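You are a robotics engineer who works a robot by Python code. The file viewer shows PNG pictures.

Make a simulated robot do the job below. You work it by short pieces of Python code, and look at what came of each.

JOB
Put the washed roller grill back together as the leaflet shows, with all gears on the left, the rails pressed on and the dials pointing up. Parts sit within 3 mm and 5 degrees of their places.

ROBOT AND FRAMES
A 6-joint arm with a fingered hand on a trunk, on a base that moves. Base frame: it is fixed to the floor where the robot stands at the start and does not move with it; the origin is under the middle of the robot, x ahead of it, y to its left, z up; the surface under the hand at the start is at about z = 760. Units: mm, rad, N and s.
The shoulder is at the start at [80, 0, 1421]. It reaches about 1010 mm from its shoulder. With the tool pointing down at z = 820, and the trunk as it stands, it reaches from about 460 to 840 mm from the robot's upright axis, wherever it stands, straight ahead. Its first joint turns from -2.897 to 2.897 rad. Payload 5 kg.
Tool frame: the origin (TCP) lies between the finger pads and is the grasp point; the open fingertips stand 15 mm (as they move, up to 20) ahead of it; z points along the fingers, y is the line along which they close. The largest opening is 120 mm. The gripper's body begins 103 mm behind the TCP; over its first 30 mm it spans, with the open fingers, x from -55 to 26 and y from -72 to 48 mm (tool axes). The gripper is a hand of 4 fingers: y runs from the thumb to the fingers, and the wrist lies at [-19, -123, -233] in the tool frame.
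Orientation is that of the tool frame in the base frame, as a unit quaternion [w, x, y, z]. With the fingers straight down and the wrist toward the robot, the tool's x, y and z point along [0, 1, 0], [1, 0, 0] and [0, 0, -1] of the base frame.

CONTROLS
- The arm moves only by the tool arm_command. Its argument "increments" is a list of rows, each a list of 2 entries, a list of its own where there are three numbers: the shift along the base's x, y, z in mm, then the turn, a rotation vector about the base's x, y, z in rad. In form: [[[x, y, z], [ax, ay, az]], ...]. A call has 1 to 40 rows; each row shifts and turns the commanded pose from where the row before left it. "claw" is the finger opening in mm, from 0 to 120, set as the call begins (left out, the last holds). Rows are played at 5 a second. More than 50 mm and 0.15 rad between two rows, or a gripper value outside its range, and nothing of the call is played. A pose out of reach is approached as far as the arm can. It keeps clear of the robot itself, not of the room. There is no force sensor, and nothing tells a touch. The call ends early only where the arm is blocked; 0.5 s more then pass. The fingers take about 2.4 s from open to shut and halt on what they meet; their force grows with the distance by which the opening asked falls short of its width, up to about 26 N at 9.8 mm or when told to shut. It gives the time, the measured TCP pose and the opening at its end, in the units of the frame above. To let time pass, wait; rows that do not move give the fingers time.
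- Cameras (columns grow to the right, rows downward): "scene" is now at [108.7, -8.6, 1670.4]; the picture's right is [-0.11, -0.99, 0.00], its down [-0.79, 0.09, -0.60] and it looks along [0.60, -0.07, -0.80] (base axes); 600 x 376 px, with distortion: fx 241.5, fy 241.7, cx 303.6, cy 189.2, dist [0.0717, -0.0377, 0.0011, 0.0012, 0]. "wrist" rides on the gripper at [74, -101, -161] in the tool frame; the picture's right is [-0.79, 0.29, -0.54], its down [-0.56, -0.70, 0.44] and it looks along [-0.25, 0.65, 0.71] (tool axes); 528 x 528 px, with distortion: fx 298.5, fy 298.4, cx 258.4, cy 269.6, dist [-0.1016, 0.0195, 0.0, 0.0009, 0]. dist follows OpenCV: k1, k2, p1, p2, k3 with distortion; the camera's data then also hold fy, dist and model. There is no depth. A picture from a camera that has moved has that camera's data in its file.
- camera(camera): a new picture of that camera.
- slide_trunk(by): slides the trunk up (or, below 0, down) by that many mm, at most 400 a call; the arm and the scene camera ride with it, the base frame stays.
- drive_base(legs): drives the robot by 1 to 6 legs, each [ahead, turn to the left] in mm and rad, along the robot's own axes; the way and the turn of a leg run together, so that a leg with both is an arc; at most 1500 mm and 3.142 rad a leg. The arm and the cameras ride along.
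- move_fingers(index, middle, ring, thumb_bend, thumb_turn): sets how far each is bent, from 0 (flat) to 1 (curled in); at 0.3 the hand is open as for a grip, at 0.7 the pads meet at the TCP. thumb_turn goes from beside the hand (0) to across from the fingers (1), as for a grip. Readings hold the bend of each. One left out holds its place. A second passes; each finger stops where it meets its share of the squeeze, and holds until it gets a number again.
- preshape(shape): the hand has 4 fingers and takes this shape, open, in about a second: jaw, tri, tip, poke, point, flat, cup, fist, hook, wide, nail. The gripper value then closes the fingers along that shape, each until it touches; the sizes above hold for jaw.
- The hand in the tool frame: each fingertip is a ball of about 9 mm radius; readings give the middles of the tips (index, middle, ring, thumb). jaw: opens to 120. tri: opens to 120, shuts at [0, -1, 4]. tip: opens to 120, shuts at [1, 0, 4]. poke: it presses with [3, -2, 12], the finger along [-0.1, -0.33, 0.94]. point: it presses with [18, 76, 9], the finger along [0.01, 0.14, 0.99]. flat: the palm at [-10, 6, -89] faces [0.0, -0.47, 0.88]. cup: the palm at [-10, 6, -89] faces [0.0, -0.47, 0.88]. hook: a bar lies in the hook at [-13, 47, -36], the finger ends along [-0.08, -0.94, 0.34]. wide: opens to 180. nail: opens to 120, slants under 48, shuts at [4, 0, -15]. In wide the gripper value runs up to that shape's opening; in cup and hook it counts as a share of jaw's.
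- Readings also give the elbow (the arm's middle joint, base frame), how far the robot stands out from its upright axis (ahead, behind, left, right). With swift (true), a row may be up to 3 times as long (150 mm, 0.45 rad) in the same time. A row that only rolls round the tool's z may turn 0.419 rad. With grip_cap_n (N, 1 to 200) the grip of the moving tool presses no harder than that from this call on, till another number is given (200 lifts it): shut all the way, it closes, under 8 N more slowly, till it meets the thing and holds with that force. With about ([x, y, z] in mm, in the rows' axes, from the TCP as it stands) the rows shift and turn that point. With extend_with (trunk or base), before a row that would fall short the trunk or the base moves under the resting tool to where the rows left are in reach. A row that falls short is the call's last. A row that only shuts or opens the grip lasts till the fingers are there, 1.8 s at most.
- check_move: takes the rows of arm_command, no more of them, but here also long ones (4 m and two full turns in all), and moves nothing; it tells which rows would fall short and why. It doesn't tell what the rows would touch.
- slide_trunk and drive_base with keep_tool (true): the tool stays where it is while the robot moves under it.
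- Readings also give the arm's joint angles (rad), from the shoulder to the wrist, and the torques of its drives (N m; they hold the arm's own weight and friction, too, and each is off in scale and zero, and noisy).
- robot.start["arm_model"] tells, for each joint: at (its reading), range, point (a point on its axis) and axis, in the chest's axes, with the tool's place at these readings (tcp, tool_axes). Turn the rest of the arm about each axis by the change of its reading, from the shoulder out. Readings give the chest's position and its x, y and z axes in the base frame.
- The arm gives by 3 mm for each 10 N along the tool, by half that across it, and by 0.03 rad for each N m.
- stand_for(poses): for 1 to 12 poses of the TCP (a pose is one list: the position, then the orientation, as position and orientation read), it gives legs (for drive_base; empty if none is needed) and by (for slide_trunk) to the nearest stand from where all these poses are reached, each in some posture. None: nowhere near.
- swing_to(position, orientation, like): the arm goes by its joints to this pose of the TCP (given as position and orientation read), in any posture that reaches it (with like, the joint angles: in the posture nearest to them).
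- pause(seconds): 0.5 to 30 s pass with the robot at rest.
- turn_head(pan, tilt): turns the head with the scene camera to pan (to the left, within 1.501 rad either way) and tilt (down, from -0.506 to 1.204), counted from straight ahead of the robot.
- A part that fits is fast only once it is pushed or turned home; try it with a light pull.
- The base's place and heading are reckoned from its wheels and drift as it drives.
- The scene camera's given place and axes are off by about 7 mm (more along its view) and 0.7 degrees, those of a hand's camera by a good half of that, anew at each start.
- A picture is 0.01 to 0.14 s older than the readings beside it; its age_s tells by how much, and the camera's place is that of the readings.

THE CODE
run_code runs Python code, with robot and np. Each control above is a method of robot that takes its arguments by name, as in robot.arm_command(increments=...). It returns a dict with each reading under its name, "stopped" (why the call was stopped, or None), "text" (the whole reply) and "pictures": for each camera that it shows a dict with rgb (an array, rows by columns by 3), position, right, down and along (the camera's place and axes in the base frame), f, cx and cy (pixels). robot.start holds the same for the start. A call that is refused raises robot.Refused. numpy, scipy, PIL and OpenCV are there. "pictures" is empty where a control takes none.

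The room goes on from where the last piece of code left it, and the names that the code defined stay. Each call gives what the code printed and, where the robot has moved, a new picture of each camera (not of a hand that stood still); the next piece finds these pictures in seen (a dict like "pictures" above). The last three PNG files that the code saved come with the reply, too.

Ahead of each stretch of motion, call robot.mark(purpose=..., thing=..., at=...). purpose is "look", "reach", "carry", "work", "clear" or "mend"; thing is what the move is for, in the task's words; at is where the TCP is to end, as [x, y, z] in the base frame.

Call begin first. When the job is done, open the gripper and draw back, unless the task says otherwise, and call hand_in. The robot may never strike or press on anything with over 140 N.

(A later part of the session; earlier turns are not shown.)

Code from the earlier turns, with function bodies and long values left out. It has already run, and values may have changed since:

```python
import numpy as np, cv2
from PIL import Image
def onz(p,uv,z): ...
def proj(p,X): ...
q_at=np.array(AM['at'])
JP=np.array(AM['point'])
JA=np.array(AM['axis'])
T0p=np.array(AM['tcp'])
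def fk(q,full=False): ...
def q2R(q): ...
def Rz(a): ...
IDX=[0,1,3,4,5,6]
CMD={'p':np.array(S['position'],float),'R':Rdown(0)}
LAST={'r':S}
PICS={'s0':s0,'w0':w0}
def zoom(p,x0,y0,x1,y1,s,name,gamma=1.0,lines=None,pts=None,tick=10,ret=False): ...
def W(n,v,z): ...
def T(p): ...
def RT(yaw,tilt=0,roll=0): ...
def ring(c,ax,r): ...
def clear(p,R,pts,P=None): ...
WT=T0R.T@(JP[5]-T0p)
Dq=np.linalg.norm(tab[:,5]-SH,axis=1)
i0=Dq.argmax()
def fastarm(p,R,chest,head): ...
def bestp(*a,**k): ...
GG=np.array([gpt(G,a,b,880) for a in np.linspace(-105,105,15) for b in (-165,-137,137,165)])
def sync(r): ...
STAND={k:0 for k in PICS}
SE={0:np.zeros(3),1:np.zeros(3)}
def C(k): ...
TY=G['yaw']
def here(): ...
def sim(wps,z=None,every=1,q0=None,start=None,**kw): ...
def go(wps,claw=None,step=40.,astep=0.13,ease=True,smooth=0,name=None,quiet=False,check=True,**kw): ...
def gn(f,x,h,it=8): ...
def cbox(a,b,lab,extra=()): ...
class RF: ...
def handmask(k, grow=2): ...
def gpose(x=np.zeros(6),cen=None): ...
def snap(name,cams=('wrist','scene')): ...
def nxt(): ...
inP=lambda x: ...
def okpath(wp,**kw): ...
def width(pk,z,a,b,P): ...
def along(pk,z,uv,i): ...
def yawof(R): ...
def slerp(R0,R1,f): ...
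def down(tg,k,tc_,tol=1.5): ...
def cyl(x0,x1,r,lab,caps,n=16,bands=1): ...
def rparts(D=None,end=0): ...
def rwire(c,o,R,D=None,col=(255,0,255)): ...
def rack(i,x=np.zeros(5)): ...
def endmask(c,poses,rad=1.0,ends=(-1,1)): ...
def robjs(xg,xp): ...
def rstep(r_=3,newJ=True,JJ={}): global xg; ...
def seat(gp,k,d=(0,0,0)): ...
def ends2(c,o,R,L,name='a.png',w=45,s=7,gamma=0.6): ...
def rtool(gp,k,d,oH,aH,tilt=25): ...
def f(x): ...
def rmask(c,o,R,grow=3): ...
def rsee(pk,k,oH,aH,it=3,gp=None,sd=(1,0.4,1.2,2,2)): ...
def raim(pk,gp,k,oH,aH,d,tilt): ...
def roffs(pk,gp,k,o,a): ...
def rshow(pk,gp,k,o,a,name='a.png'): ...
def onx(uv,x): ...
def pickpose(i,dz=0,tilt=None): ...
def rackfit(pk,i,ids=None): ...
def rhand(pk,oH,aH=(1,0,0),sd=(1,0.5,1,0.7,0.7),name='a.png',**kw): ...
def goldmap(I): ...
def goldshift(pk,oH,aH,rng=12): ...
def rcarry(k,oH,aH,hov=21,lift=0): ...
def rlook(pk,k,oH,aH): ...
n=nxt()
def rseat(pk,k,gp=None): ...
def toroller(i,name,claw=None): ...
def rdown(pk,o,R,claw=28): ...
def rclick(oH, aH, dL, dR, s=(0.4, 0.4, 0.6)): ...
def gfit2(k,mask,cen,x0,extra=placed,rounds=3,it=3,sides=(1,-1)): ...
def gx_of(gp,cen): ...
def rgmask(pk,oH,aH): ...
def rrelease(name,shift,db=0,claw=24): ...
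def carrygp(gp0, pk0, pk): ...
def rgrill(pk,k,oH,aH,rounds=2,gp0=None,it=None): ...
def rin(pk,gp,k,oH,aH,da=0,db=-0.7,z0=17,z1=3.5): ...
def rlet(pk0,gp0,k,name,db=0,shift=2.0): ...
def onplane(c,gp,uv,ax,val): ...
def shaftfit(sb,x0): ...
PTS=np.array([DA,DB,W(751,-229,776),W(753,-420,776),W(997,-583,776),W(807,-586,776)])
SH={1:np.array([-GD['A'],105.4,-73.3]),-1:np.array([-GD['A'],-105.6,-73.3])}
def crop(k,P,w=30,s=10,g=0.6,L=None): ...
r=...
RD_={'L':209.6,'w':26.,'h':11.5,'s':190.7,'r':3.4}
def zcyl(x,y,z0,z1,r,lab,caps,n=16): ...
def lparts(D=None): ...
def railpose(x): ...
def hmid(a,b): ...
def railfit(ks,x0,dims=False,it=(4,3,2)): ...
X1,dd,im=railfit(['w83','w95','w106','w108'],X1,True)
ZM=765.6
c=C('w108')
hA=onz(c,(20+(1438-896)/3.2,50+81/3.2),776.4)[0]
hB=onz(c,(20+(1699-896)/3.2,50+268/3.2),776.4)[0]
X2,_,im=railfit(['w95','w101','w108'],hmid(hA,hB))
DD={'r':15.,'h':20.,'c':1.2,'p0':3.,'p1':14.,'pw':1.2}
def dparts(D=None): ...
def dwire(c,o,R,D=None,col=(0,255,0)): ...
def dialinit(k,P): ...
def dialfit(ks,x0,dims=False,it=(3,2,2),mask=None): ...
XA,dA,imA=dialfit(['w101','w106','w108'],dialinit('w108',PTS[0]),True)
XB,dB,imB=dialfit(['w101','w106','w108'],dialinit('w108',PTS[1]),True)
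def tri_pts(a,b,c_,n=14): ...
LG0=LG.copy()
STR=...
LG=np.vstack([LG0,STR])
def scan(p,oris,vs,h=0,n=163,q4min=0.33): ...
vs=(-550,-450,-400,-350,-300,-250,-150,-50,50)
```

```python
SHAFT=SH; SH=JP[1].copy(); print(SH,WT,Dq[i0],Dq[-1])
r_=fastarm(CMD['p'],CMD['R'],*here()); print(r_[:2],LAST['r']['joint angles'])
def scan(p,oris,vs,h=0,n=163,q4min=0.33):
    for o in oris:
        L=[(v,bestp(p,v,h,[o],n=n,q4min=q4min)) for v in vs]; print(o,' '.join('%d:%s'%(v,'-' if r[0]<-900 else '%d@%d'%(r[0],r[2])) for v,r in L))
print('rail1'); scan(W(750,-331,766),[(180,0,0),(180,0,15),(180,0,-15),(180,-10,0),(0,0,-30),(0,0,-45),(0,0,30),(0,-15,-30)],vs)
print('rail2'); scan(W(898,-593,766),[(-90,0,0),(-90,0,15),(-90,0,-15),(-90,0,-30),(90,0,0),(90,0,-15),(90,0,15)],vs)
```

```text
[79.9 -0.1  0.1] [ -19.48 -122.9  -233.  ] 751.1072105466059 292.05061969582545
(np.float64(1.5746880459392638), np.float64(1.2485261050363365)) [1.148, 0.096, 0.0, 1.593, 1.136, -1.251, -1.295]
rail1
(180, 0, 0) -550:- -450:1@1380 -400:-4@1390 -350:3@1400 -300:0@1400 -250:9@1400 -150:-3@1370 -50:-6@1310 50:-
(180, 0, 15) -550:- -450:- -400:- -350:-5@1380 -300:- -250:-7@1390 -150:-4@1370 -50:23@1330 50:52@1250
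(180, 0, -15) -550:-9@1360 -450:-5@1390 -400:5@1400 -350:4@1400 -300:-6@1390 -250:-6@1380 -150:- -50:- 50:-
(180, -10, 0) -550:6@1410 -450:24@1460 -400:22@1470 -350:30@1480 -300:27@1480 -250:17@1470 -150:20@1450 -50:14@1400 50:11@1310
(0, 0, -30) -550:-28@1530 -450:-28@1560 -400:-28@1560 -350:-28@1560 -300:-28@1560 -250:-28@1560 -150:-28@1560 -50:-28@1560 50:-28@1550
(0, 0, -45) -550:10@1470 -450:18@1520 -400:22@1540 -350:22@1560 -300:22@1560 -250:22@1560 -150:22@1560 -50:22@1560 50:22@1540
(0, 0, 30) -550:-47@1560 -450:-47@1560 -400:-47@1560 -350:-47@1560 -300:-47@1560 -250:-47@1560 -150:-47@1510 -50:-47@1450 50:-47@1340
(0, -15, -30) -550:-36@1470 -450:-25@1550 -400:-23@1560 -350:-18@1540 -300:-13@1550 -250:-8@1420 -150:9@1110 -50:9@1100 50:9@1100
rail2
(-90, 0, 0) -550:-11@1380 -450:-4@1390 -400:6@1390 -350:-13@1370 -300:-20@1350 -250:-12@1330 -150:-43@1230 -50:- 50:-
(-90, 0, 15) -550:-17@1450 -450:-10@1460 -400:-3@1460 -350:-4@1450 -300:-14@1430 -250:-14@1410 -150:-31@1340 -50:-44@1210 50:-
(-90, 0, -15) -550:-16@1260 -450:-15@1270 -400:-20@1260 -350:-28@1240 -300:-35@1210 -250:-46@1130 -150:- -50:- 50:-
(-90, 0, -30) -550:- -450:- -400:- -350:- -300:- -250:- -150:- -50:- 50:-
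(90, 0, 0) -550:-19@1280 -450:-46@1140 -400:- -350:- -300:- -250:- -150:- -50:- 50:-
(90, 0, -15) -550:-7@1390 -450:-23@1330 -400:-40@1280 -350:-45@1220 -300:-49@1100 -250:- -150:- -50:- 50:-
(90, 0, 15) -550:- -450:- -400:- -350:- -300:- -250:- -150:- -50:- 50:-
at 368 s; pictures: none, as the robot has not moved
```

```python
def best2(p,v,n,o,q4min=0.29,z0=1100):
    R=RT(*o); out=(-999,0)
    for z in np.arange(z0,1561,4.):
        r=fastarm(p,R,W(n,v,z),TY)
        if r is None or r[0]<q4min or r[1]>1.95: continue
        if r[0]>0.9 and out[0]>-900: continue
        cl=clear(p,R,r[2])
        if cl.min()>out[0]: out=(cl.min(),z,cl.argmin(),r[0],r[1])
    return out
for off in(0,-20,-50,-80):
    for o in[(-90,0,0),(-90,0,10),(-90,0,20),(-90,-5,5),(-90,-10,5),(-100,0,5),(-80,0,5)]:
        L=[(v,best2(W(898+off,-593,764),v,171,o,z0=1330)) for v in(-520,-460,-400,-340,-280)]; print(off,o,' '.join('%d:%s'%(v,'-' if r[0]<-900 else '%d@%d(%d)'%r[:3]) for v,r in L))
```

```text
0 (-90, 0, 0) -520:5@1402(1) -460:8@1406(1) -400:13@1402(1) -340:5@1386(1) -280:-8@1358(1)
0 (-90, 0, 10) -520:10@1454(2) -460:4@1454(2) -400:6@1450(2) -340:7@1438(2) -280:-1@1414(2)
0 (-90, 0, 20) -520:-15@1482(2) -460:-11@1486(2) -400:-10@1482(2) -340:-11@1470(2) -280:-15@1450(2)
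0 (-90, -5, 5) -520:17@1442(2) -460:17@1442(2) -400:16@1434(2) -340:16@1418(2) -280:7@1390(2)
0 (-90, -10, 5) -520:29@1454(2) -460:26@1450(2) -400:23@1438(2) -340:19@1418(2) -280:10@1386(1)
0 (-100, 0, 5) -520:6@1398(1) -460:8@1402(1) -400:0@1394(1) -340:1@1382(1) -280:-3@1358(1)
0 (-80, 0, 5) -520:8@1458(2) -460:6@1458(2) -400:10@1454(2) -340:3@1438(2) -280:8@1418(2)
-20 (-90, 0, 0) -520:17@1434(2) -460:10@1434(2) -400:13@1430(2) -340:6@1414(2) -280:10@1394(2)
-20 (-90, 0, 10) -520:6@1478(2) -460:1@1478(2) -400:2@1474(2) -340:2@1462(2) -280:0@1442(2)
-20 (-90, 0, 20) -520:-13@1506(2) -460:-18@1506(2) -400:-17@1502(2) -340:-19@1490(2) -280:-23@1470(2)
-20 (-90, -5, 5) -520:19@1470(2) -460:20@1470(2) -400:18@1462(2) -340:16@1446(2) -280:15@1422(2)
-20 (-90, -10, 5) -520:23@1478(2) -460:29@1478(2) -400:24@1466(2) -340:19@1446(2) -280:15@1418(2)
-20 (-100, 0, 5) -520:8@1426(2) -460:10@1430(2) -400:12@1426(2) -340:13@1414(2) -280:3@1390(1)
-20 (-80, 0, 5) -520:5@1482(2) -460:12@1486(2) -400:6@1478(2) -340:8@1466(2) -280:0@1442(2)
-50 (-90, 0, 0) -520:7@1470(2) -460:11@1474(2) -400:13@1470(2) -340:14@1458(2) -280:3@1434(2)
-50 (-90, 0, 10) -520:-3@1510(2) -460:-6@1510(2) -400:-5@1506(2) -340:-7@1494(2) -280:-3@1478(2)
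-50 (-90, 0, 20) -520:-22@1534(2) -460:-26@1534(2) -400:-25@1530(2) -340:-28@1518(2) -280:-28@1502(2)
-50 (-90, -5, 5) -520:15@1506(2) -460:16@1506(2) -400:13@1498(2) -340:9@1482(2) -280:4@1458(2)
-50 (-90, -10, 5) -520:18@1514(2) -460:16@1510(2) -400:18@1502(2) -340:12@1482(2) -280:12@1458(2)
-50 (-100, 0, 5) -520:8@1466(2) -460:11@1470(2) -400:11@1466(2) -340:10@1454(2) -280:8@1434(2)
-50 (-80, 0, 5) -520:-3@1514(2) -460:2@1518(2) -400:-2@1510(2) -340:-2@1498(2) -280:-4@1478(2)
-80 (-90, 0, 0) -520:5@1506(2) -460:1@1506(2) -400:2@1502(2) -340:0@1490(2) -280:-2@1470(2)
-80 (-90, 0, 10) -520:-12@1538(2) -460:-8@1542(2) -400:-8@1538(2) -340:-12@1526(2) -280:-17@1506(2)
-80 (-90, 0, 20) -520:-35@1518(2) -460:-35@1518(2) -400:-35@1514(2) -340:-35@1534(2) -280:-35@1518(2)
-80 (-90, -5, 5) -520:8@1538(2) -460:1@1534(2) -400:5@1530(2) -340:0@1514(2) -280:0@1494(2)
-80 (-90, -10, 5) -520:12@1546(2) -460:9@1542(2) -400:10@1534(2) -340:9@1518(2) -280:7@1494(2)
-80 (-100, 0, 5) -520:5@1502(2) -460:0@1502(2) -400:0@1498(2) -340:6@1490(2) -280:1@1470(2)
-80 (-80, 0, 5) -520:-5@1546(2) -460:-7@1546(2) -400:-5@1542(2) -340:-6@1530(2) -280:-10@1510(2)
at 368 s; pictures: none, as the robot has not moved
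```

```python
for k in ['w4','w5','w6','w7','w8','w9','w10','w11','w12','w13','w16','w17','w18','w19','w20']:
    rd=PICS[k]['rd']; p,R=np.array(rd['position']),q2R(rd['orientation']); tp=np.array(rd['fingertips'])@R.T+p
    print(k,rd['shape'],rd['width'],'tcp',T(p).round(),'tips z',tp[:,2].round(1)[[0,1,3]],'tq',rd['joint torques'],'cmd' in PICS[k] and (p-PICS[k]['cmd'][0]).round(1),'zaxis',T(R[:,2]).round(2))
Image.fromarray(np.hstack([zoom(C(k),150,200,350,450,3,'',0.7,ret=True) for k in('w5','w6','w7')])).save('a.png')
```

```text
w4 tri 46.6 tcp [ 976. -392.  928.] tips z [919.4 920.4 927.6] tq [0.56, 29.07, 0.09, 9.05, 0.09, 1.02, 0.23] False zaxis [-0.08  0.   -1.  ]
w5 tri 40.8 tcp [ 979. -391.  804.] tips z [799.  799.4 800.1] tq [0.62, 28.54, -0.22, 7.98, 0.3, 1.3, 0.11] False zaxis [-0.   -0.01 -1.  ]
w6 tri 42.9 tcp [ 981. -393.  788.] tips z [782.1 782.5 783.5] tq [1.23, 18.6, -0.46, 2.58, -0.59, 0.25, -0.06] False zaxis [-0.01 -0.   -1.  ]
w7 tri 42.0 tcp [ 979. -392.  906.] tips z [900.5 900.9 902.8] tq [0.79, 29.25, -0.25, 8.39, 0.07, 1.12, 0.24] False zaxis [-0.   -0.01 -1.  ]
w8 tip 111.5 tcp [ 787. -252. 1141.] tips z [1137.4 1188.2 1138.6] tq [0.85, 19.36, -0.67, 8.08, -1.03, 1.05, 0.19] False zaxis [ 0.27 -0.01 -0.96]
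w9 tip 52.1 tcp [ 984. -388.  815.] tips z [810.1 866.2 810.8] tq [0.68, 32.11, 0.15, 9.55, -1.29, 0.81, 0.15] False zaxis [ 0.27 -0.01 -0.96]
w10 tip 52.2 tcp [ 981. -388.  784.] tips z [779.4 835.7 781.5] tq [1.13, 25.58, 0.19, 5.65, -0.62, 0.33, -0.04] False zaxis [ 0.28  0.   -0.96]
w11 tip 32.5 tcp [ 983. -385.  784.] tips z [780.3 842.2 781.6] tq [1.41, 28.42, -0.47, 7.41, -1.21, 0.37, 0.03] False zaxis [ 0.27 -0.   -0.96]
w12 tip 32.0 tcp [ 981. -388.  807.] tips z [803.1 870.4 803.6] tq [1.55, 31.9, -0.34, 10.3, -1.28, 0.92, 0.07] False zaxis [ 0.27 -0.   -0.96]
w13 tip 31.4 tcp [ 947. -389.  900.] tips z [897.  964.3 898. ] tq [0.95, 31.9, -0.22, 9.76, -1.12, 1.01, 0.13] False zaxis [ 0.27 -0.   -0.96]
w16 tip 52.8 tcp [1052. -385.  808.] tips z [804.8 850.5 804.5] tq [0.8, 34.12, -0.66, 9.69, -1.35, 0.75, 0.18] False zaxis [ 0.5  -0.09 -0.86]
w17 tip 52.8 tcp [1053. -385.  777.] tips z [773.8 819.4 773.6] tq [0.87, 32.44, -0.23, 8.75, -1.32, 0.75, 0.16] False zaxis [ 0.51 -0.09 -0.86]
w18 tip 34.6 tcp [1052. -385.  775.] tips z [772.1 823.9 771.7] tq [1.1, 32.78, -0.51, 9.54, -1.34, 0.66, 0.1] False zaxis [ 0.5  -0.09 -0.86]
w19 tip 32.3 tcp [1052. -385.  864.] tips z [861.9 917.5 861.3] tq [0.84, 35.39, -0.15, 10.98, -1.41, 0.79, 0.11] False zaxis [ 0.51 -0.09 -0.86]
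w20 tip 32.3 tcp [ 915. -359.  970.] tips z [ 966.2 1032.8  967.4] tq [0.8, 31.8, -0.34, 8.95, -1.24, 1.07, 0.12] False zaxis [ 0.27 -0.04 -0.96]
at 368 s; pictures: a.png
```

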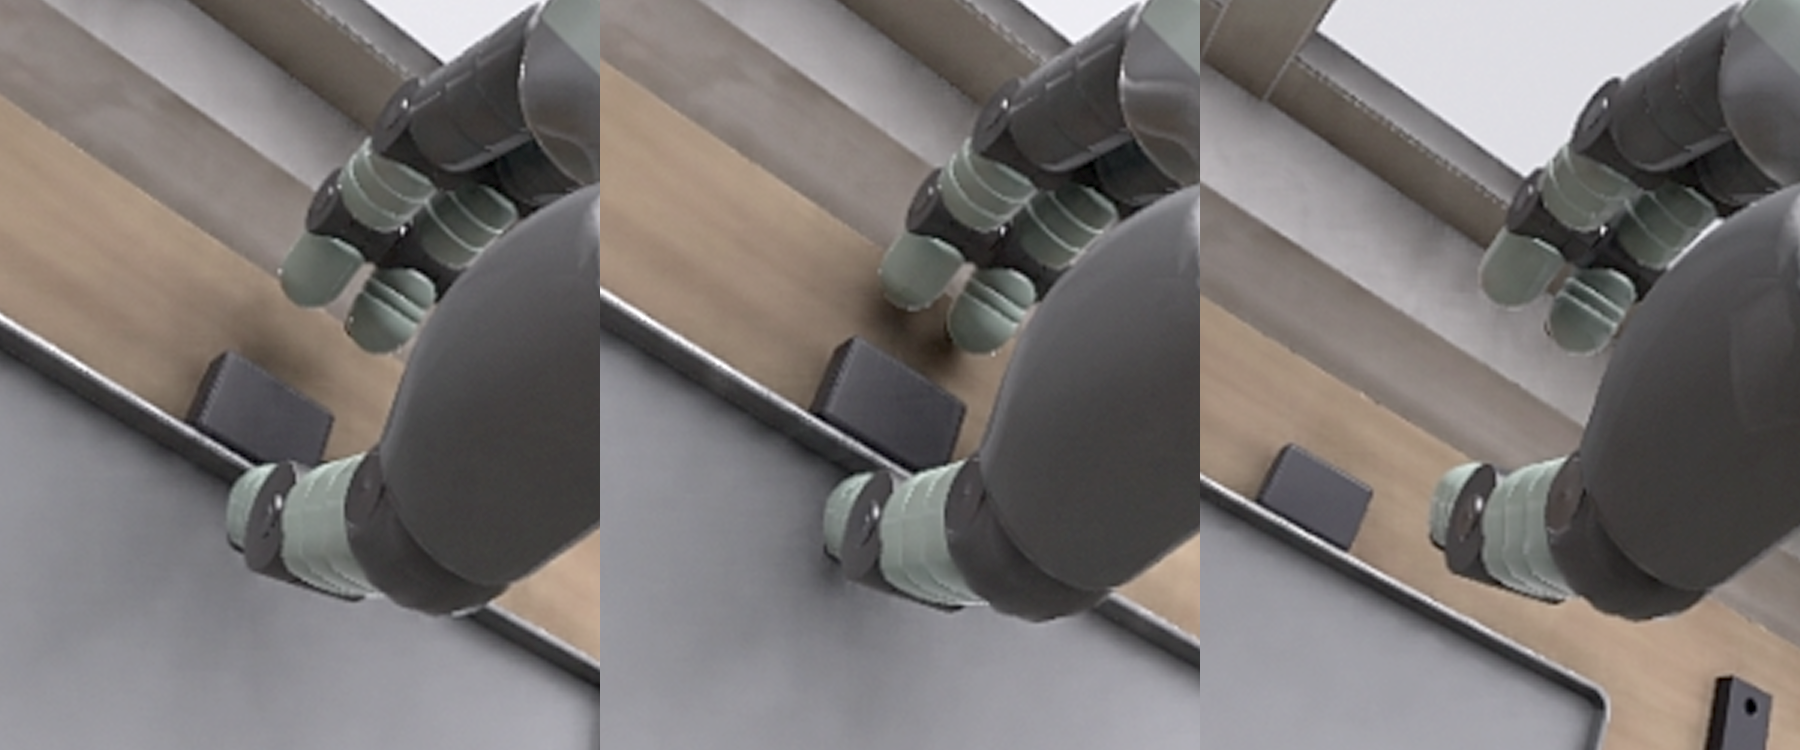

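```python
def armpts(k):
    rd=PICS[k]['rd']; a=np.array(rd['chest axes'])[0]; return fk(np.array(rd['joint angles']),True)[2]@Rz(np.arctan2(a[1],a[0])).T+rd['chest position']
ims=[]
for k,box in(('s141',(350,195,490,345)),('s106',(310,130,450,280)),('s124',(195,140,335,290)),('s114',(335,160,475,310))):
    c=C(k); P=armpts(k); L=[(P[1:],(255,255,0))]
    for f_ in(0,0.25,0.5,0.75,1): X=P[4]+(P[5]-P[4])*f_; L.append((ring(X,X-c['position'],46 if f_<0.6 else 42),(255,0,255)))
    L+=[(ring(P[i],P[i]-c['position'],52),(0,255,0)) for i in(3,6)]
    ims.append(zoom(c,*box,6,'',0.8,lines=L,ret=True))
Image.fromarray(np.vstack([np.hstack(ims[:2]),np.hstack(ims[2:])])).save('a.png')
```

```text
at 368 s; pictures: a.png
```

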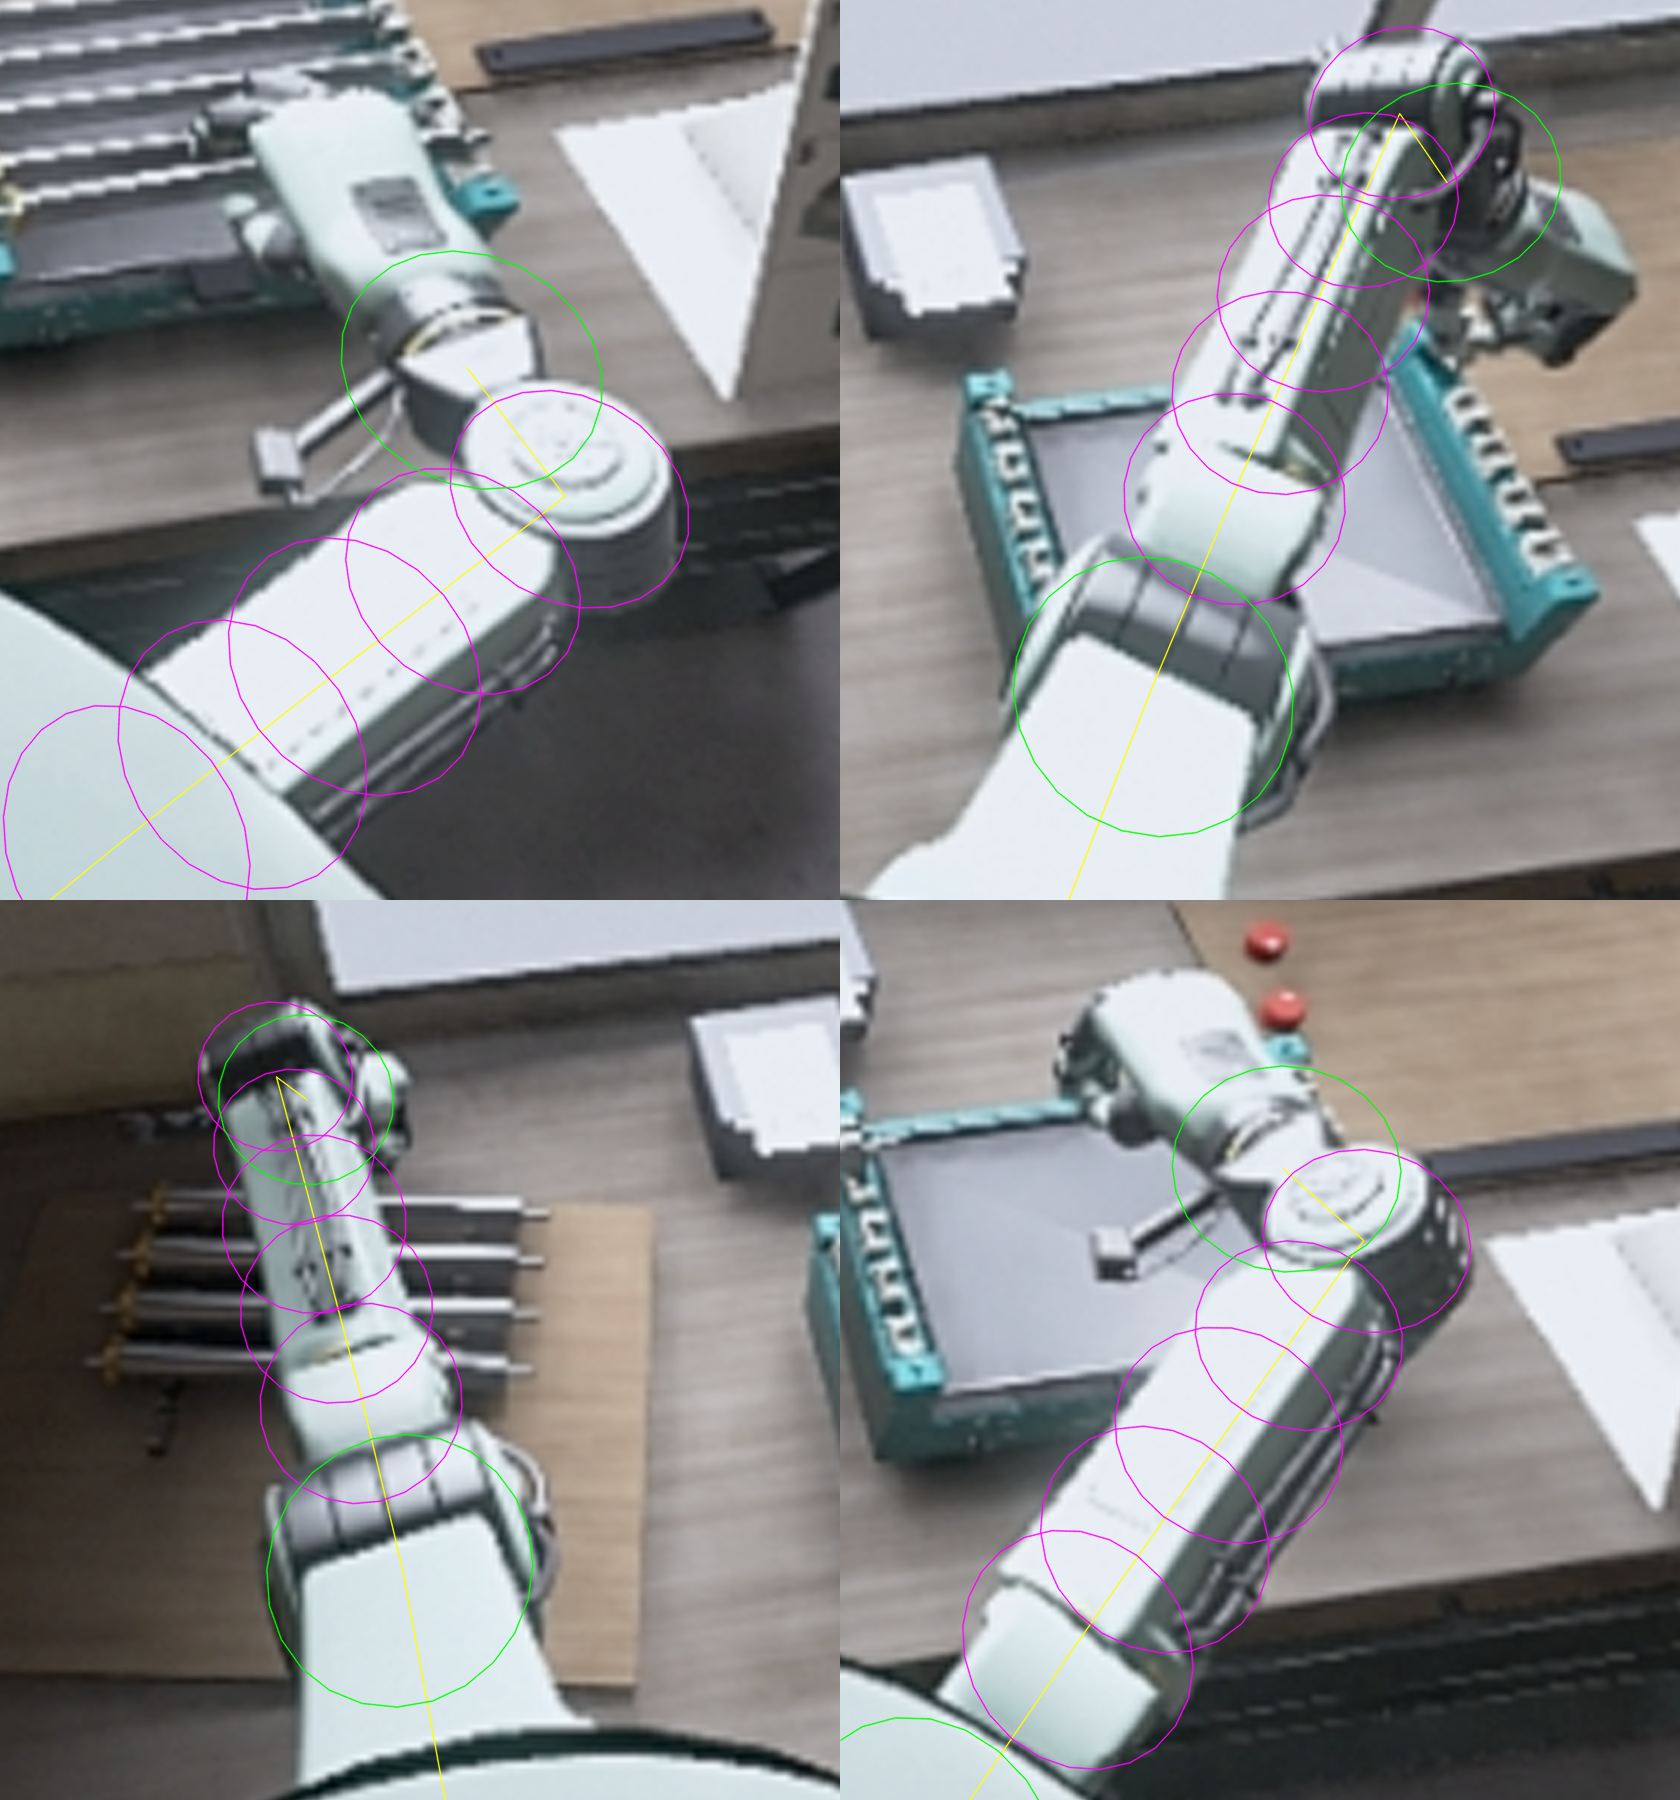

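```python
for off in(0,18):
    for o in[(180,0,0),(180,-5,0),(180,-5,-8),(180,-5,8),(180,-10,0),(180,0,25)]:
        L=[(v,best2(W(750,-331+off,764),v,171,o,z0=1150)) for v in(-520,-460,-400,-340,-280,-100,0,100)]; print(off,o,' '.join('%d:%s'%(v,'-' if r[0]<-900 else '%d@%d(%d)'%r[:3]) for v,r in L))
HS=np.array([(1,24,5,9.5),(8,25,19,1),(-6,25,19,1),(3,32,-12,10),(6,48,-34,11),(10,45,-82,14),(-11,-5,-56,10),(-12,15,-45,11),(-33,-8,-64,10),(-33,12,-52,11),(-40,40,-88,16),(0,-25,4,10),(7,-26,18,1),(-7,-26,18,1),(0,-36,-19,11),(0,-42,-52,15),(3,-35,-88,25),(-42,-55,-118,18),(-42,30,-118,18),(10,30,-118,18),(10,-55,-118,18),(74,-101,-161,22),(40,-90,-175,12),(-19,-100,-195,38)],float)
def handtab(p,R):
    P=T(p+HS[:,:3]@R.T); dn=np.maximum(477-P[:,0],0); dz=P[:,2]-758; d=np.where(dz>0,np.hypot(dn,dz),np.where(dn>0,dn,dz)); return (d-HS[:,3]).min()
def dgrasp(s,phi,gam):
    # tool axes in the dial frame (x pointer, z face normal); the hand leans by phi about its closing line, which is turned by gam
    y=np.array([0,s,0.]); z=-np.array([np.sin(np.radians(phi)),0,np.cos(np.radians(phi))]); return Rz(np.radians(gam))@np.c_[np.cross(y,z),y,z]
def mount(gp,sb,d=(0,0,0)): return gp[0]+gp[1]@(SHAFT[sb]+d),gp[1]@np.array([[0,0,-1],[0,1,0],[1,0,0.]])
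def dtool(o,R,Q,hz=15,pt=(1,0,4)): Rt=R@Q; return o+R[:,2]*hz-Rt@np.array(pt,float),Rt
def best3(p,R,v,n,q4min=0.3,zs=np.arange(900,1561,15.)):
    out=(-999,0,0,0)
    for z in zs:
        r=fastarm(p,R,W(n,v,z),TY)
        if r is None or r[0]<q4min or r[0]>2.4 or r[1]>1.9: continue
        P=T(r[2]); 
        if min(P[3,2]-55 if P[3,0]>420 else 999,P[4,2]-50 if P[4,0]>425 else 999,P[5,2]-50 if P[5,0]>425 else 999)<775: continue
        cl=min(clear(p,R,r[2]).min(),clear(p,R,r[2],GG)[:4].min(),80)-abs(r[0]-1.2)*0.5
        if cl>out[0]: out=(cl,z,r[0],r[1])
    return out
for nm,X in(('A',XA),('B',XB)):
    for s in(1,-1):
        for phi in(10,25,40):
            for gam in(-35,0,35):
                Q=dgrasp(s,phi,gam); p,R=dtool(*railpose(X),Q); ht=handtab(*dtool(*mount(gpose(),-1),Q))
                if ht<4: continue
                L=[(v,best3(p,R,v,171)) for v in(-400,-250,-100,50)]
                if max(r[0] for v,r in L)>5: print(nm,s,phi,gam,'table %.0f'%ht,' '.join('%d:%s'%(v,'-' if r[0]<-900 else '%d@%d'%r[:2]) for v,r in L))
```

```text
0 (180, 0, 0) -520:-8@1358(1) -460:0@1386(1) -400:11@1406(1) -340:12@1414(1) -280:13@1414(1) -100:-1@1358(1) 0:2@1278(1) 100:-
0 (180, -5, 0) -520:11@1402(2) -460:23@1430(2) -400:25@1446(2) -340:27@1454(2) -280:28@1454(2) -100:17@1402(2) 0:13@1330(2) 100:-
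0 (180, -5, -8) -520:14@1418(2) -460:18@1438(2) -400:21@1450(2) -340:24@1454(2) -280:25@1450(2) -100:9@1382(1) 0:-8@1294(1) 100:-
0 (180, -5, 8) -520:3@1378(1) -460:11@1410(2) -400:12@1430(2) -340:24@1446(2) -280:24@1450(2) -100:25@1414(2) 0:29@1354(2) 100:44@1222(2)
0 (180, -10, 0) -520:22@1442(2) -460:26@1466(2) -400:30@1482(2) -340:34@1490(2) -280:34@1490(2) -100:18@1438(2) 0:15@1374(2) 100:15@1254(2)
0 (180, 0, 25) -520:- -460:- -400:- -340:-20@1366(1) -280:-17@1378(1) -100:34@1370(1) 0:65@1294(1) 100:68@1210(4)
18 (180, 0, 0) -520:-3@1350(1) -460:6@1382(1) -400:10@1402(1) -340:17@1414(1) -280:10@1414(1) -100:1@1366(1) 0:13@1294(1) 100:-
18 (180, -5, 0) -520:14@1394(2) -460:18@1422(2) -400:25@1442(2) -340:21@1450(2) -280:26@1454(2) -100:18@1410(2) 0:22@1346(2) 100:33@1222(2)
18 (180, -5, -8) -520:13@1410(2) -460:20@1434(2) -400:28@1450(2) -340:25@1454(2) -280:21@1450(2) -100:16@1394(1) 0:2@1314(1) 100:-
18 (180, -5, 8) -520:0@1366(1) -460:10@1402(2) -400:15@1426(2) -340:20@1442(2) -280:26@1450(2) -100:25@1418(2) 0:39@1366(2) 100:55@1242(2)
18 (180, -10, 0) -520:24@1434(2) -460:22@1458(2) -400:29@1478(2) -340:27@1486(2) -280:32@1490(2) -100:29@1450(2) 0:26@1390(2) 100:27@1282(2)
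18 (180, 0, 25) -520:- -460:- -400:- -340:- -280:-2@1378(1) -100:45@1374(1) 0:77@1306(1) 100:78@1230(4)
A 1 10 0 table 20 -400:- -250:63@1260 -100:79@1290 50:79@1245
A 1 25 -35 table 6 -400:- -250:- -100:61@1155 50:79@1140
A 1 25 0 table 17 -400:10@1215 -250:49@1290 -100:49@1320 50:49@1260
A -1 25 0 table 13 -400:7@1425 -250:2@1425 -100:-2@1380 50:23@1155
A -1 40 0 table 15 -400:-28@1455 -250:-17@1470 -100:-4@1140 50:20@1230
B 1 10 0 table 20 -400:15@1380 -250:-7@1365 -100:-5@1305 50:-
B 1 25 -35 table 6 -400:-14@1425 -250:1@1425 -100:-29@1350 50:5@1065
B -1 25 35 table 4 -400:- -250:- -100:79@1245 50:79@1200
at 368 s; pictures: none, as the robot has not moved
```

```python
c=C('w106'); print('wall foot',[T(onz(c,u,0)[0]).round().tolist() for u in((370,62),(440,140),(520,215))],'chair',[T(onz(c,u,0)[0]).round().tolist() for u in((422,422),(452,432),(378,500))])
s=C('s143'); print('clutter',[T(onz(s,u,0)[0]).round().tolist() for u in((520,292),(537,310),(565,283),(590,295))])
for k in('s0','s1','s2','s3','s4','s8','s13','s20','s33'):
    if k in PICS and 'rd' in PICS[k]: print(k,STAND.get(k),T(PICS[k]['rd']['chest position']).round(),round(np.degrees(PICS[k]['rd']['robot x, y, heading'][2]-TY),1),PICS[k]['rd']['stands out'])
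print(T(LAST['r']['chest position']),LAST['r']['robot x, y, heading'],np.degrees(here()[1]-TY),T(np.r_[LAST['r']['robot x, y, heading'][:2],0]))
zoom(s,300,130,600,376,4,'a.png',0.6); zoom(c,330,300,528,528,4,'b.png',0.8)
```

```text
wall foot [[-1103.0, -10018.0, 0.0], [-3785.0, -8830.0, 0.0], [-10132.0, -11308.0, 0.0]] chair [[-903.0, -646.0, 0.0], [-1237.0, -678.0, 0.0], [-494.0, -176.0, 0.0]]
clutter [[480.0, -1014.0, 0.0], [370.0, -1047.0, 0.0], [485.0, -1339.0, 0.0], [389.0, -1447.0, 0.0]]
s1 0 [  -1.    0. 1421.] 13.9 [593.0, 296.0, 338.0, 338.0]
s2 0 [  -1.    0. 1421.] 13.9 [417.0, 296.0, 338.0, 508.0]
s3 1 [ 157. -318. 1555.] 0.8 [651.0, 296.0, 338.0, 338.0]
s4 1 [ 156. -318. 1556.] 0.8 [898.0, 296.0, 338.0, 338.0]
s8 2 [ 166.  -25. 1554.] -0.3 [666.0, 296.0, 338.0, 338.0]
s13 2 [ 168.  -25. 1223.] -0.3 [821.0, 296.0, 338.0, 414.0]
s20 2 [ 167.  -25. 1230.] -0.3 [812.0, 296.0, 338.0, 387.0]
s33 4 [ 158.  409. 1483.] -1.9 [620.0, 296.0, 338.0, 338.0]
[ 158.76  409.31 1406.7 ] [251.5, 361.3, -0.276] -1.7587710327540382 [157.05 411.25   0.  ]
at 368 s; pictures: a.png, b.png
```

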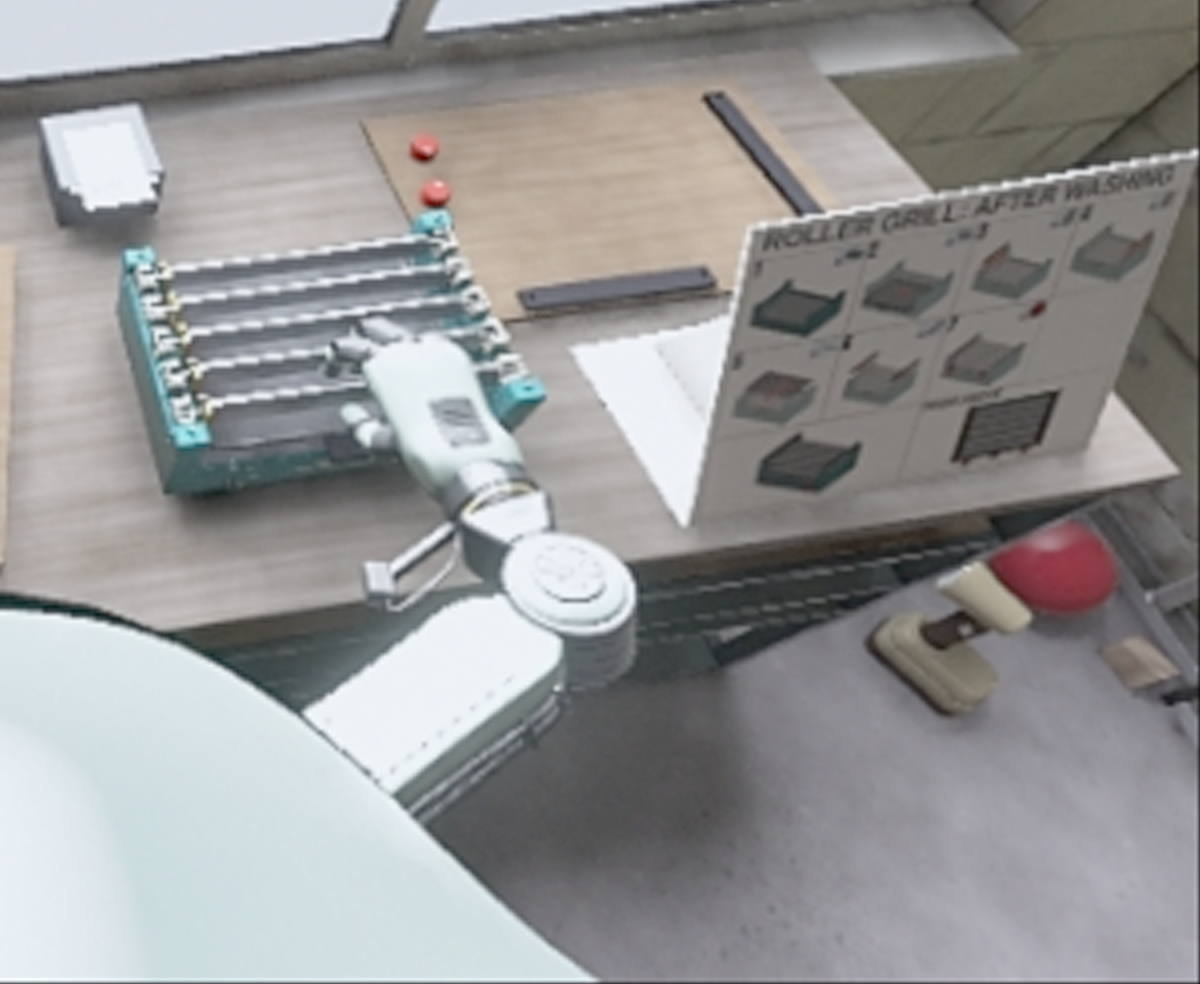

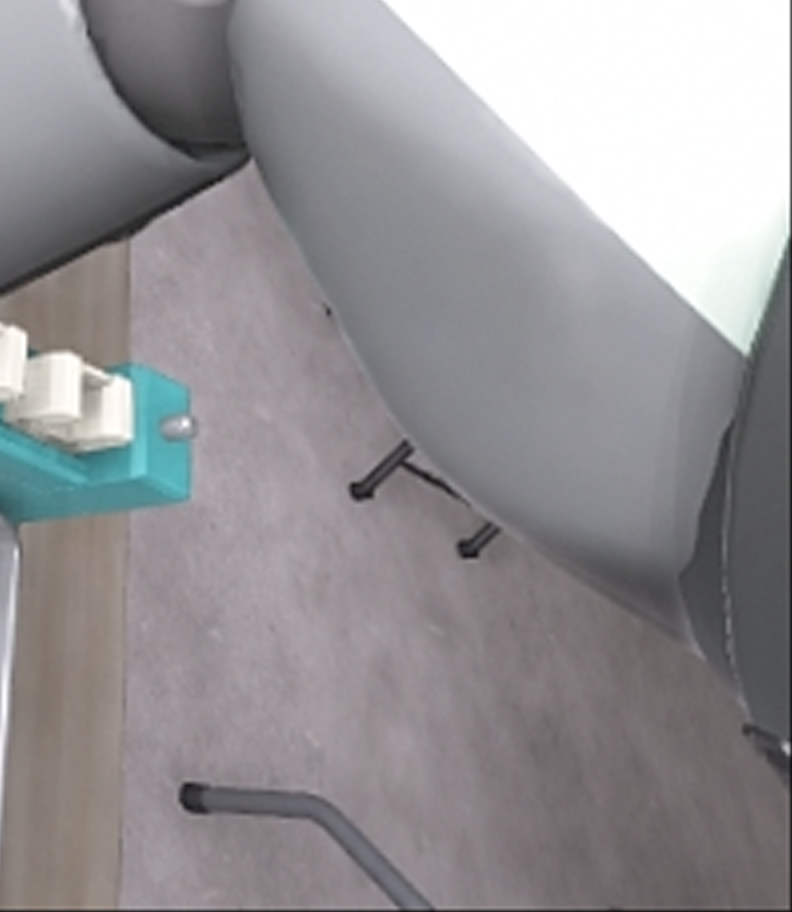

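```python
R0=CMD['R']; up=-R0[:,2]; Rv=RT(-75,0); pv=W(157+500,380,1120)
robot.mark(purpose='clear',thing='roller 5',at=pv.tolist())
wp=[(CMD['p']+up*18,R0),(CMD['p']+up*40+[0,0,25],R0),(W(615,130,1020),slerp(R0,Rv,0.35)),(pv,Rv)]
sim(wp,step=45,astep=0.14,smooth=1); assert okpath(wp,step=45,astep=0.14,smooth=1)
n=nxt(); go(wp,step=45,astep=0.14,smooth=1,name=n)
robot.mark(purpose='reach',thing='rail 1',at=W(898,-593,765).tolist())
r=robot.preshape(shape='nail'); LAST['r']=r; print(r['fingertips'],r['bend'],r['stands out'])
zoom(C('s'+n),300,160,460,280,9,'a.png',0.8)
```

```text
13 rows; max err 100.1 leaf 233 grill 101 elbow z 998 qmin [-0.27 -0.1   1.66 -0.92 -2.01 -1.24] qmax [ 1.18  0.19  2.54  1.13 -1.26  0.84] end [-0.27  0.19  2.35 -0.92 -2.01  0.84]
Traceback (most recent call last):
  File "code252", line 4, in <module>
    sim(wp,step=45,astep=0.14,smooth=1); assert okpath(wp,step=45,astep=0.14,smooth=1)
                                                ~~~~~~^^^^^^^^^^^^^^^^^^^^^^^^^^^^^^^^
AssertionError
at 368 s; pictures: none, as the robot has not moved
```

```python
Rv=RT(-80,0,18); pv=W(157+650,330,1095)
wp=[(CMD['p']+up*18,R0),(CMD['p']+up*40+[0,0,25],R0),(W(670,120,1010),slerp(R0,Rv,0.35)),(pv,Rv)]
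sim(wp,step=45,astep=0.14,smooth=1); assert okpath(wp,step=45,astep=0.14,smooth=1)
robot.mark(purpose='clear',thing='roller 5',at=pv.tolist())
n=nxt(); go(wp,step=45,astep=0.14,smooth=1,name=n)
robot.mark(purpose='reach',thing='rail 1',at=W(898,-593,765).tolist())
r=robot.preshape(shape='nail'); LAST['r']=r; print(r['fingertips'],r['bend'],r['stands out'])
zoom(C('s'+n),300,160,460,280,9,'a.png',0.8)
```

```text
14 rows; max err 0.0 leaf 232 grill 99 elbow z 999 qmin [-0.09 -0.01  1.66 -0.68 -2.   -1.25] qmax [ 1.18  0.48  2.3   1.13 -1.22  1.12] end [-0.09  0.48  2.01 -0.68 -2.    1.12]
Traceback (most recent call last):
  File "code253", line 3, in <module>
    sim(wp,step=45,astep=0.14,smooth=1); assert okpath(wp,step=45,astep=0.14,smooth=1)
                                                ~~~~~~^^^^^^^^^^^^^^^^^^^^^^^^^^^^^^^^
AssertionError
at 368 s; pictures: none, as the robot has not moved
```

```python
Rv=RT(-70,0,32); pv=W(157+660,330,1090)
wp=[(CMD['p']+up*18,R0),(CMD['p']+up*40+[0,0,25],R0),(W(670,120,1010),slerp(R0,Rv,0.35)),(pv,Rv)]
sim(wp,step=45,astep=0.14,smooth=1); print((pv+HS[:,:3]@Rv.T)[:,2].min()); assert okpath(wp,step=45,astep=0.14,smooth=1)
robot.mark(purpose='clear',thing='roller 5',at=pv.tolist())
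n=nxt(); go(wp,step=45,astep=0.14,smooth=1,name=n)
robot.mark(purpose='reach',thing='rail 1',at=W(898,-593,765).tolist())
r=robot.preshape(shape='nail'); LAST['r']=r; print(r['fingertips'],r['bend'],r['stands out'])
zoom(C('s'+n),300,160,460,280,9,'a.png',0.8)
```

```text
13 rows; max err 0.0 leaf 232 grill 99 elbow z 1000 qmin [-0.01  0.01  1.66 -0.42 -1.73 -1.25] qmax [ 1.18  0.32  2.29  1.13 -1.26  1.16] end [-0.01  0.32  2.16 -0.42 -1.73  1.16]
1070.7075705876287
t 371.6 pos [ 871.6  125.4 1094.1] err [-0.84  1.96  4.1 ] aerr deg [0.3  0.16 0.35] w 24.7 stop None
  q [-0.007, 0.33, 0.0, 2.164, -0.419, -1.745, 1.148] tq [1.29, 17.17, -0.39, 6.9, -0.53, 1.44, 0.07] chest [252.8, 359.0, 1406.7] elbow [489.5, 294.7, 1034.5]
[[1.4, 68.6, 4.3], [-12.1, -4.5, -52.7], [-32.8, -8.4, -66.4], [-0.2, -68.9, 2.6]] [0.3, 0.91, 0.95, 0.31, 0.97] [701.0, 296.0, 338.0, 338.0]
at 373 s; pictures: scene, wrist, a.png
```

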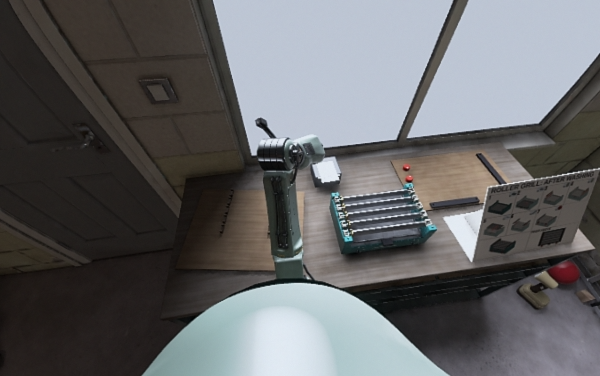

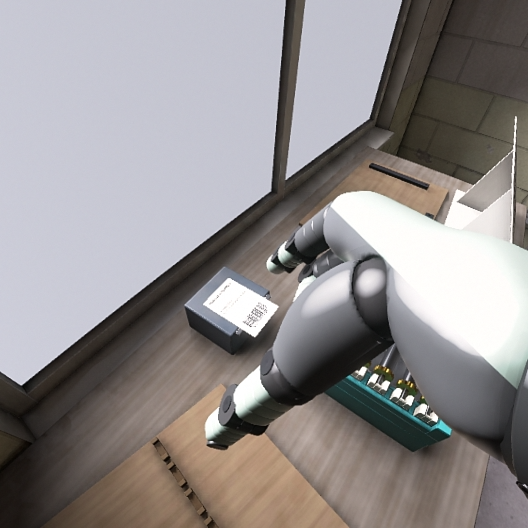

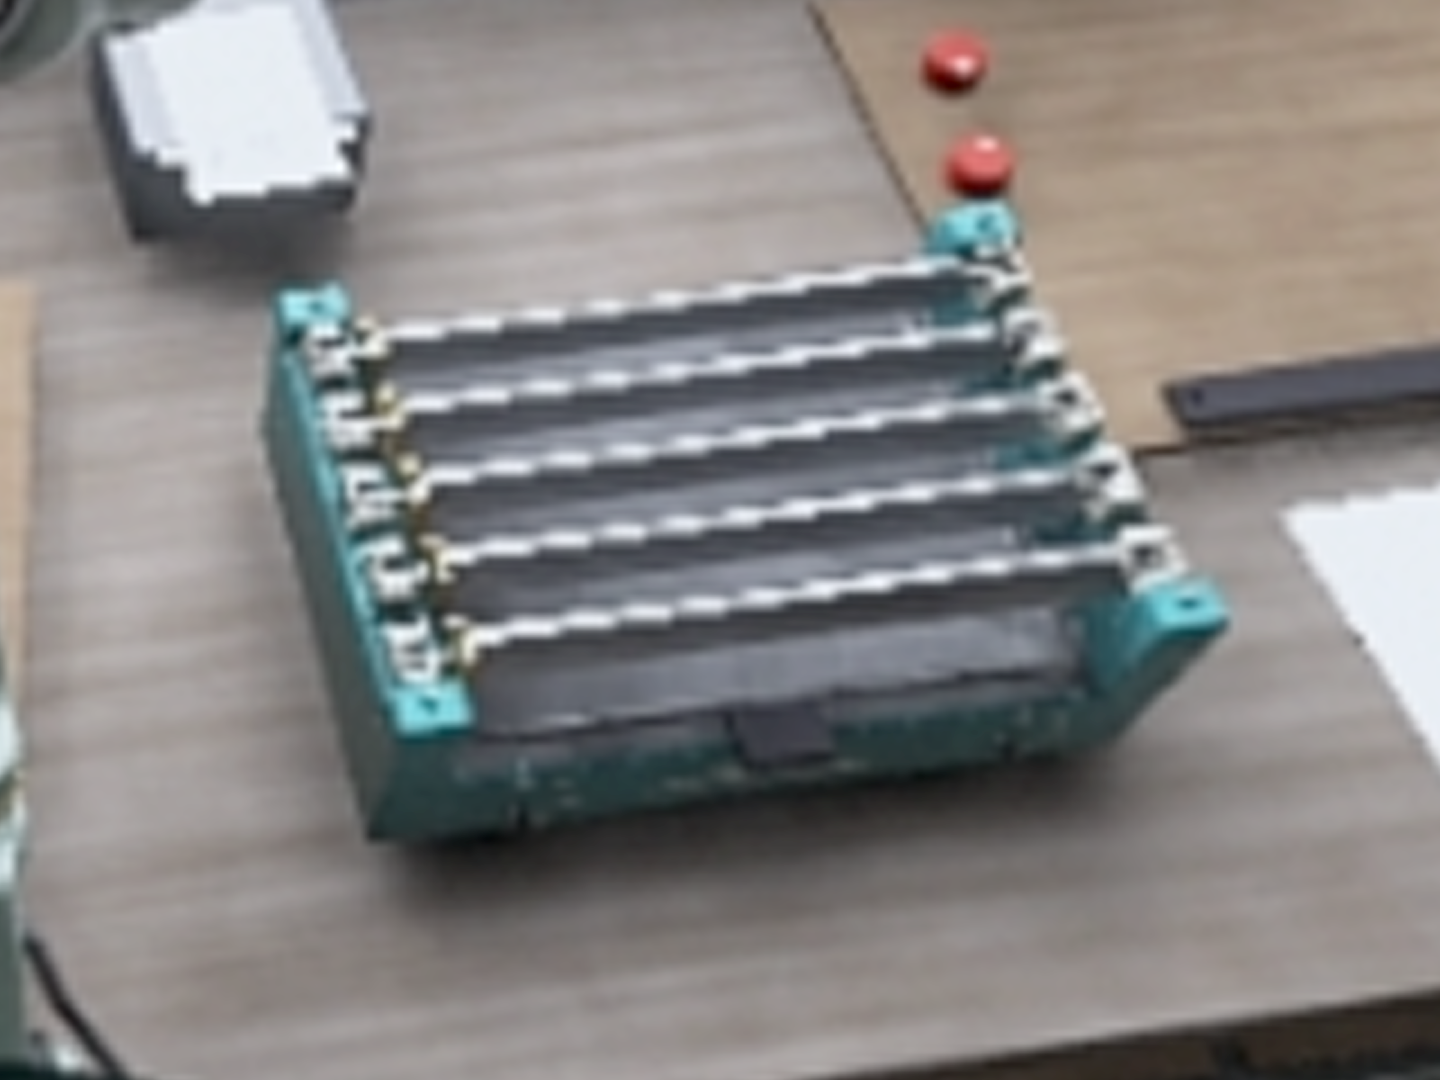

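```python
def simdrive(legs):
    x,y,h=LAST['r']['robot x, y, heading']; p=T([x,y,0])[:2]; h-=TY
    for d,t in legs:
        for i in range(50): h+=t/100; p=p+d/50*np.array([np.cos(h),np.sin(h)]); h+=t/100
        print(p.round(),round(np.degrees(h),1))
h0=LAST['r']['robot x, y, heading'][2]-TY
legs=[[-88,-np.pi/2-h0],[841,0],[86.4,np.pi/2]]; simdrive(legs)
r=robot.drive_base(legs=[[float(a),float(b)] for a,b in legs]); sync(r); print(r['stopped'])
CUR=5; SE[5]=np.zeros(3); n=nxt(); snap(n)
def wlines(): 
    g=gpose(); L=[([W(750+i*12,-331+j*104.6,776.4) for i,j in((1,1),(1,-1),(-1,-1),(-1,1),(1,1))],(0,255,0)),([W(897.7+j*104.6,-592.7+i*12,776.4) for i,j in((1,1),(1,-1),(-1,-1),(-1,1),(1,1))],(0,255,0))]
    L+=[([g[0]+g[1]@[i*104.8,j*165.1,16.2] for i,j in((1,1),(1,-1),(-1,-1),(-1,1),(1,1))],(255,0,255)),([W(477,-800,758),W(477,400,758)],(255,255,0)),([LG0[np.argmax(T(LG0)@[0,0.01,1]+T(LG0)[:,1]*s_*0.2)] for s_ in(1,-1)],(255,0,0))]
    return L+dwire(None,*railpose(XA))+dwire(None,*railpose(XB))
zoom(C('s'+n),130,100,430,330,5,'a.png',0.8,lines=wlines()); zoom(C('w'+n),0,0,528,528,2.5,'b.png',0.8,lines=wlines()[:2]+wlines()[4:5])
```

```text
[102. 468.] -90.0
[ 102. -373.] -90.0
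[ 157. -428.] -0.0
386.2 stop None pos [ 721.7 -637.4 1092.9] [ 854.01 -444.75 1092.9 ] base [82.3, -453.8, -0.197] chest [85.1, -452.6, 1406.7] q [-0.007, 0.328, 0.0, 2.161, -0.419, -1.742, 1.15]
None
at 386 s; pictures: scene, wrist, a.png, b.png
```

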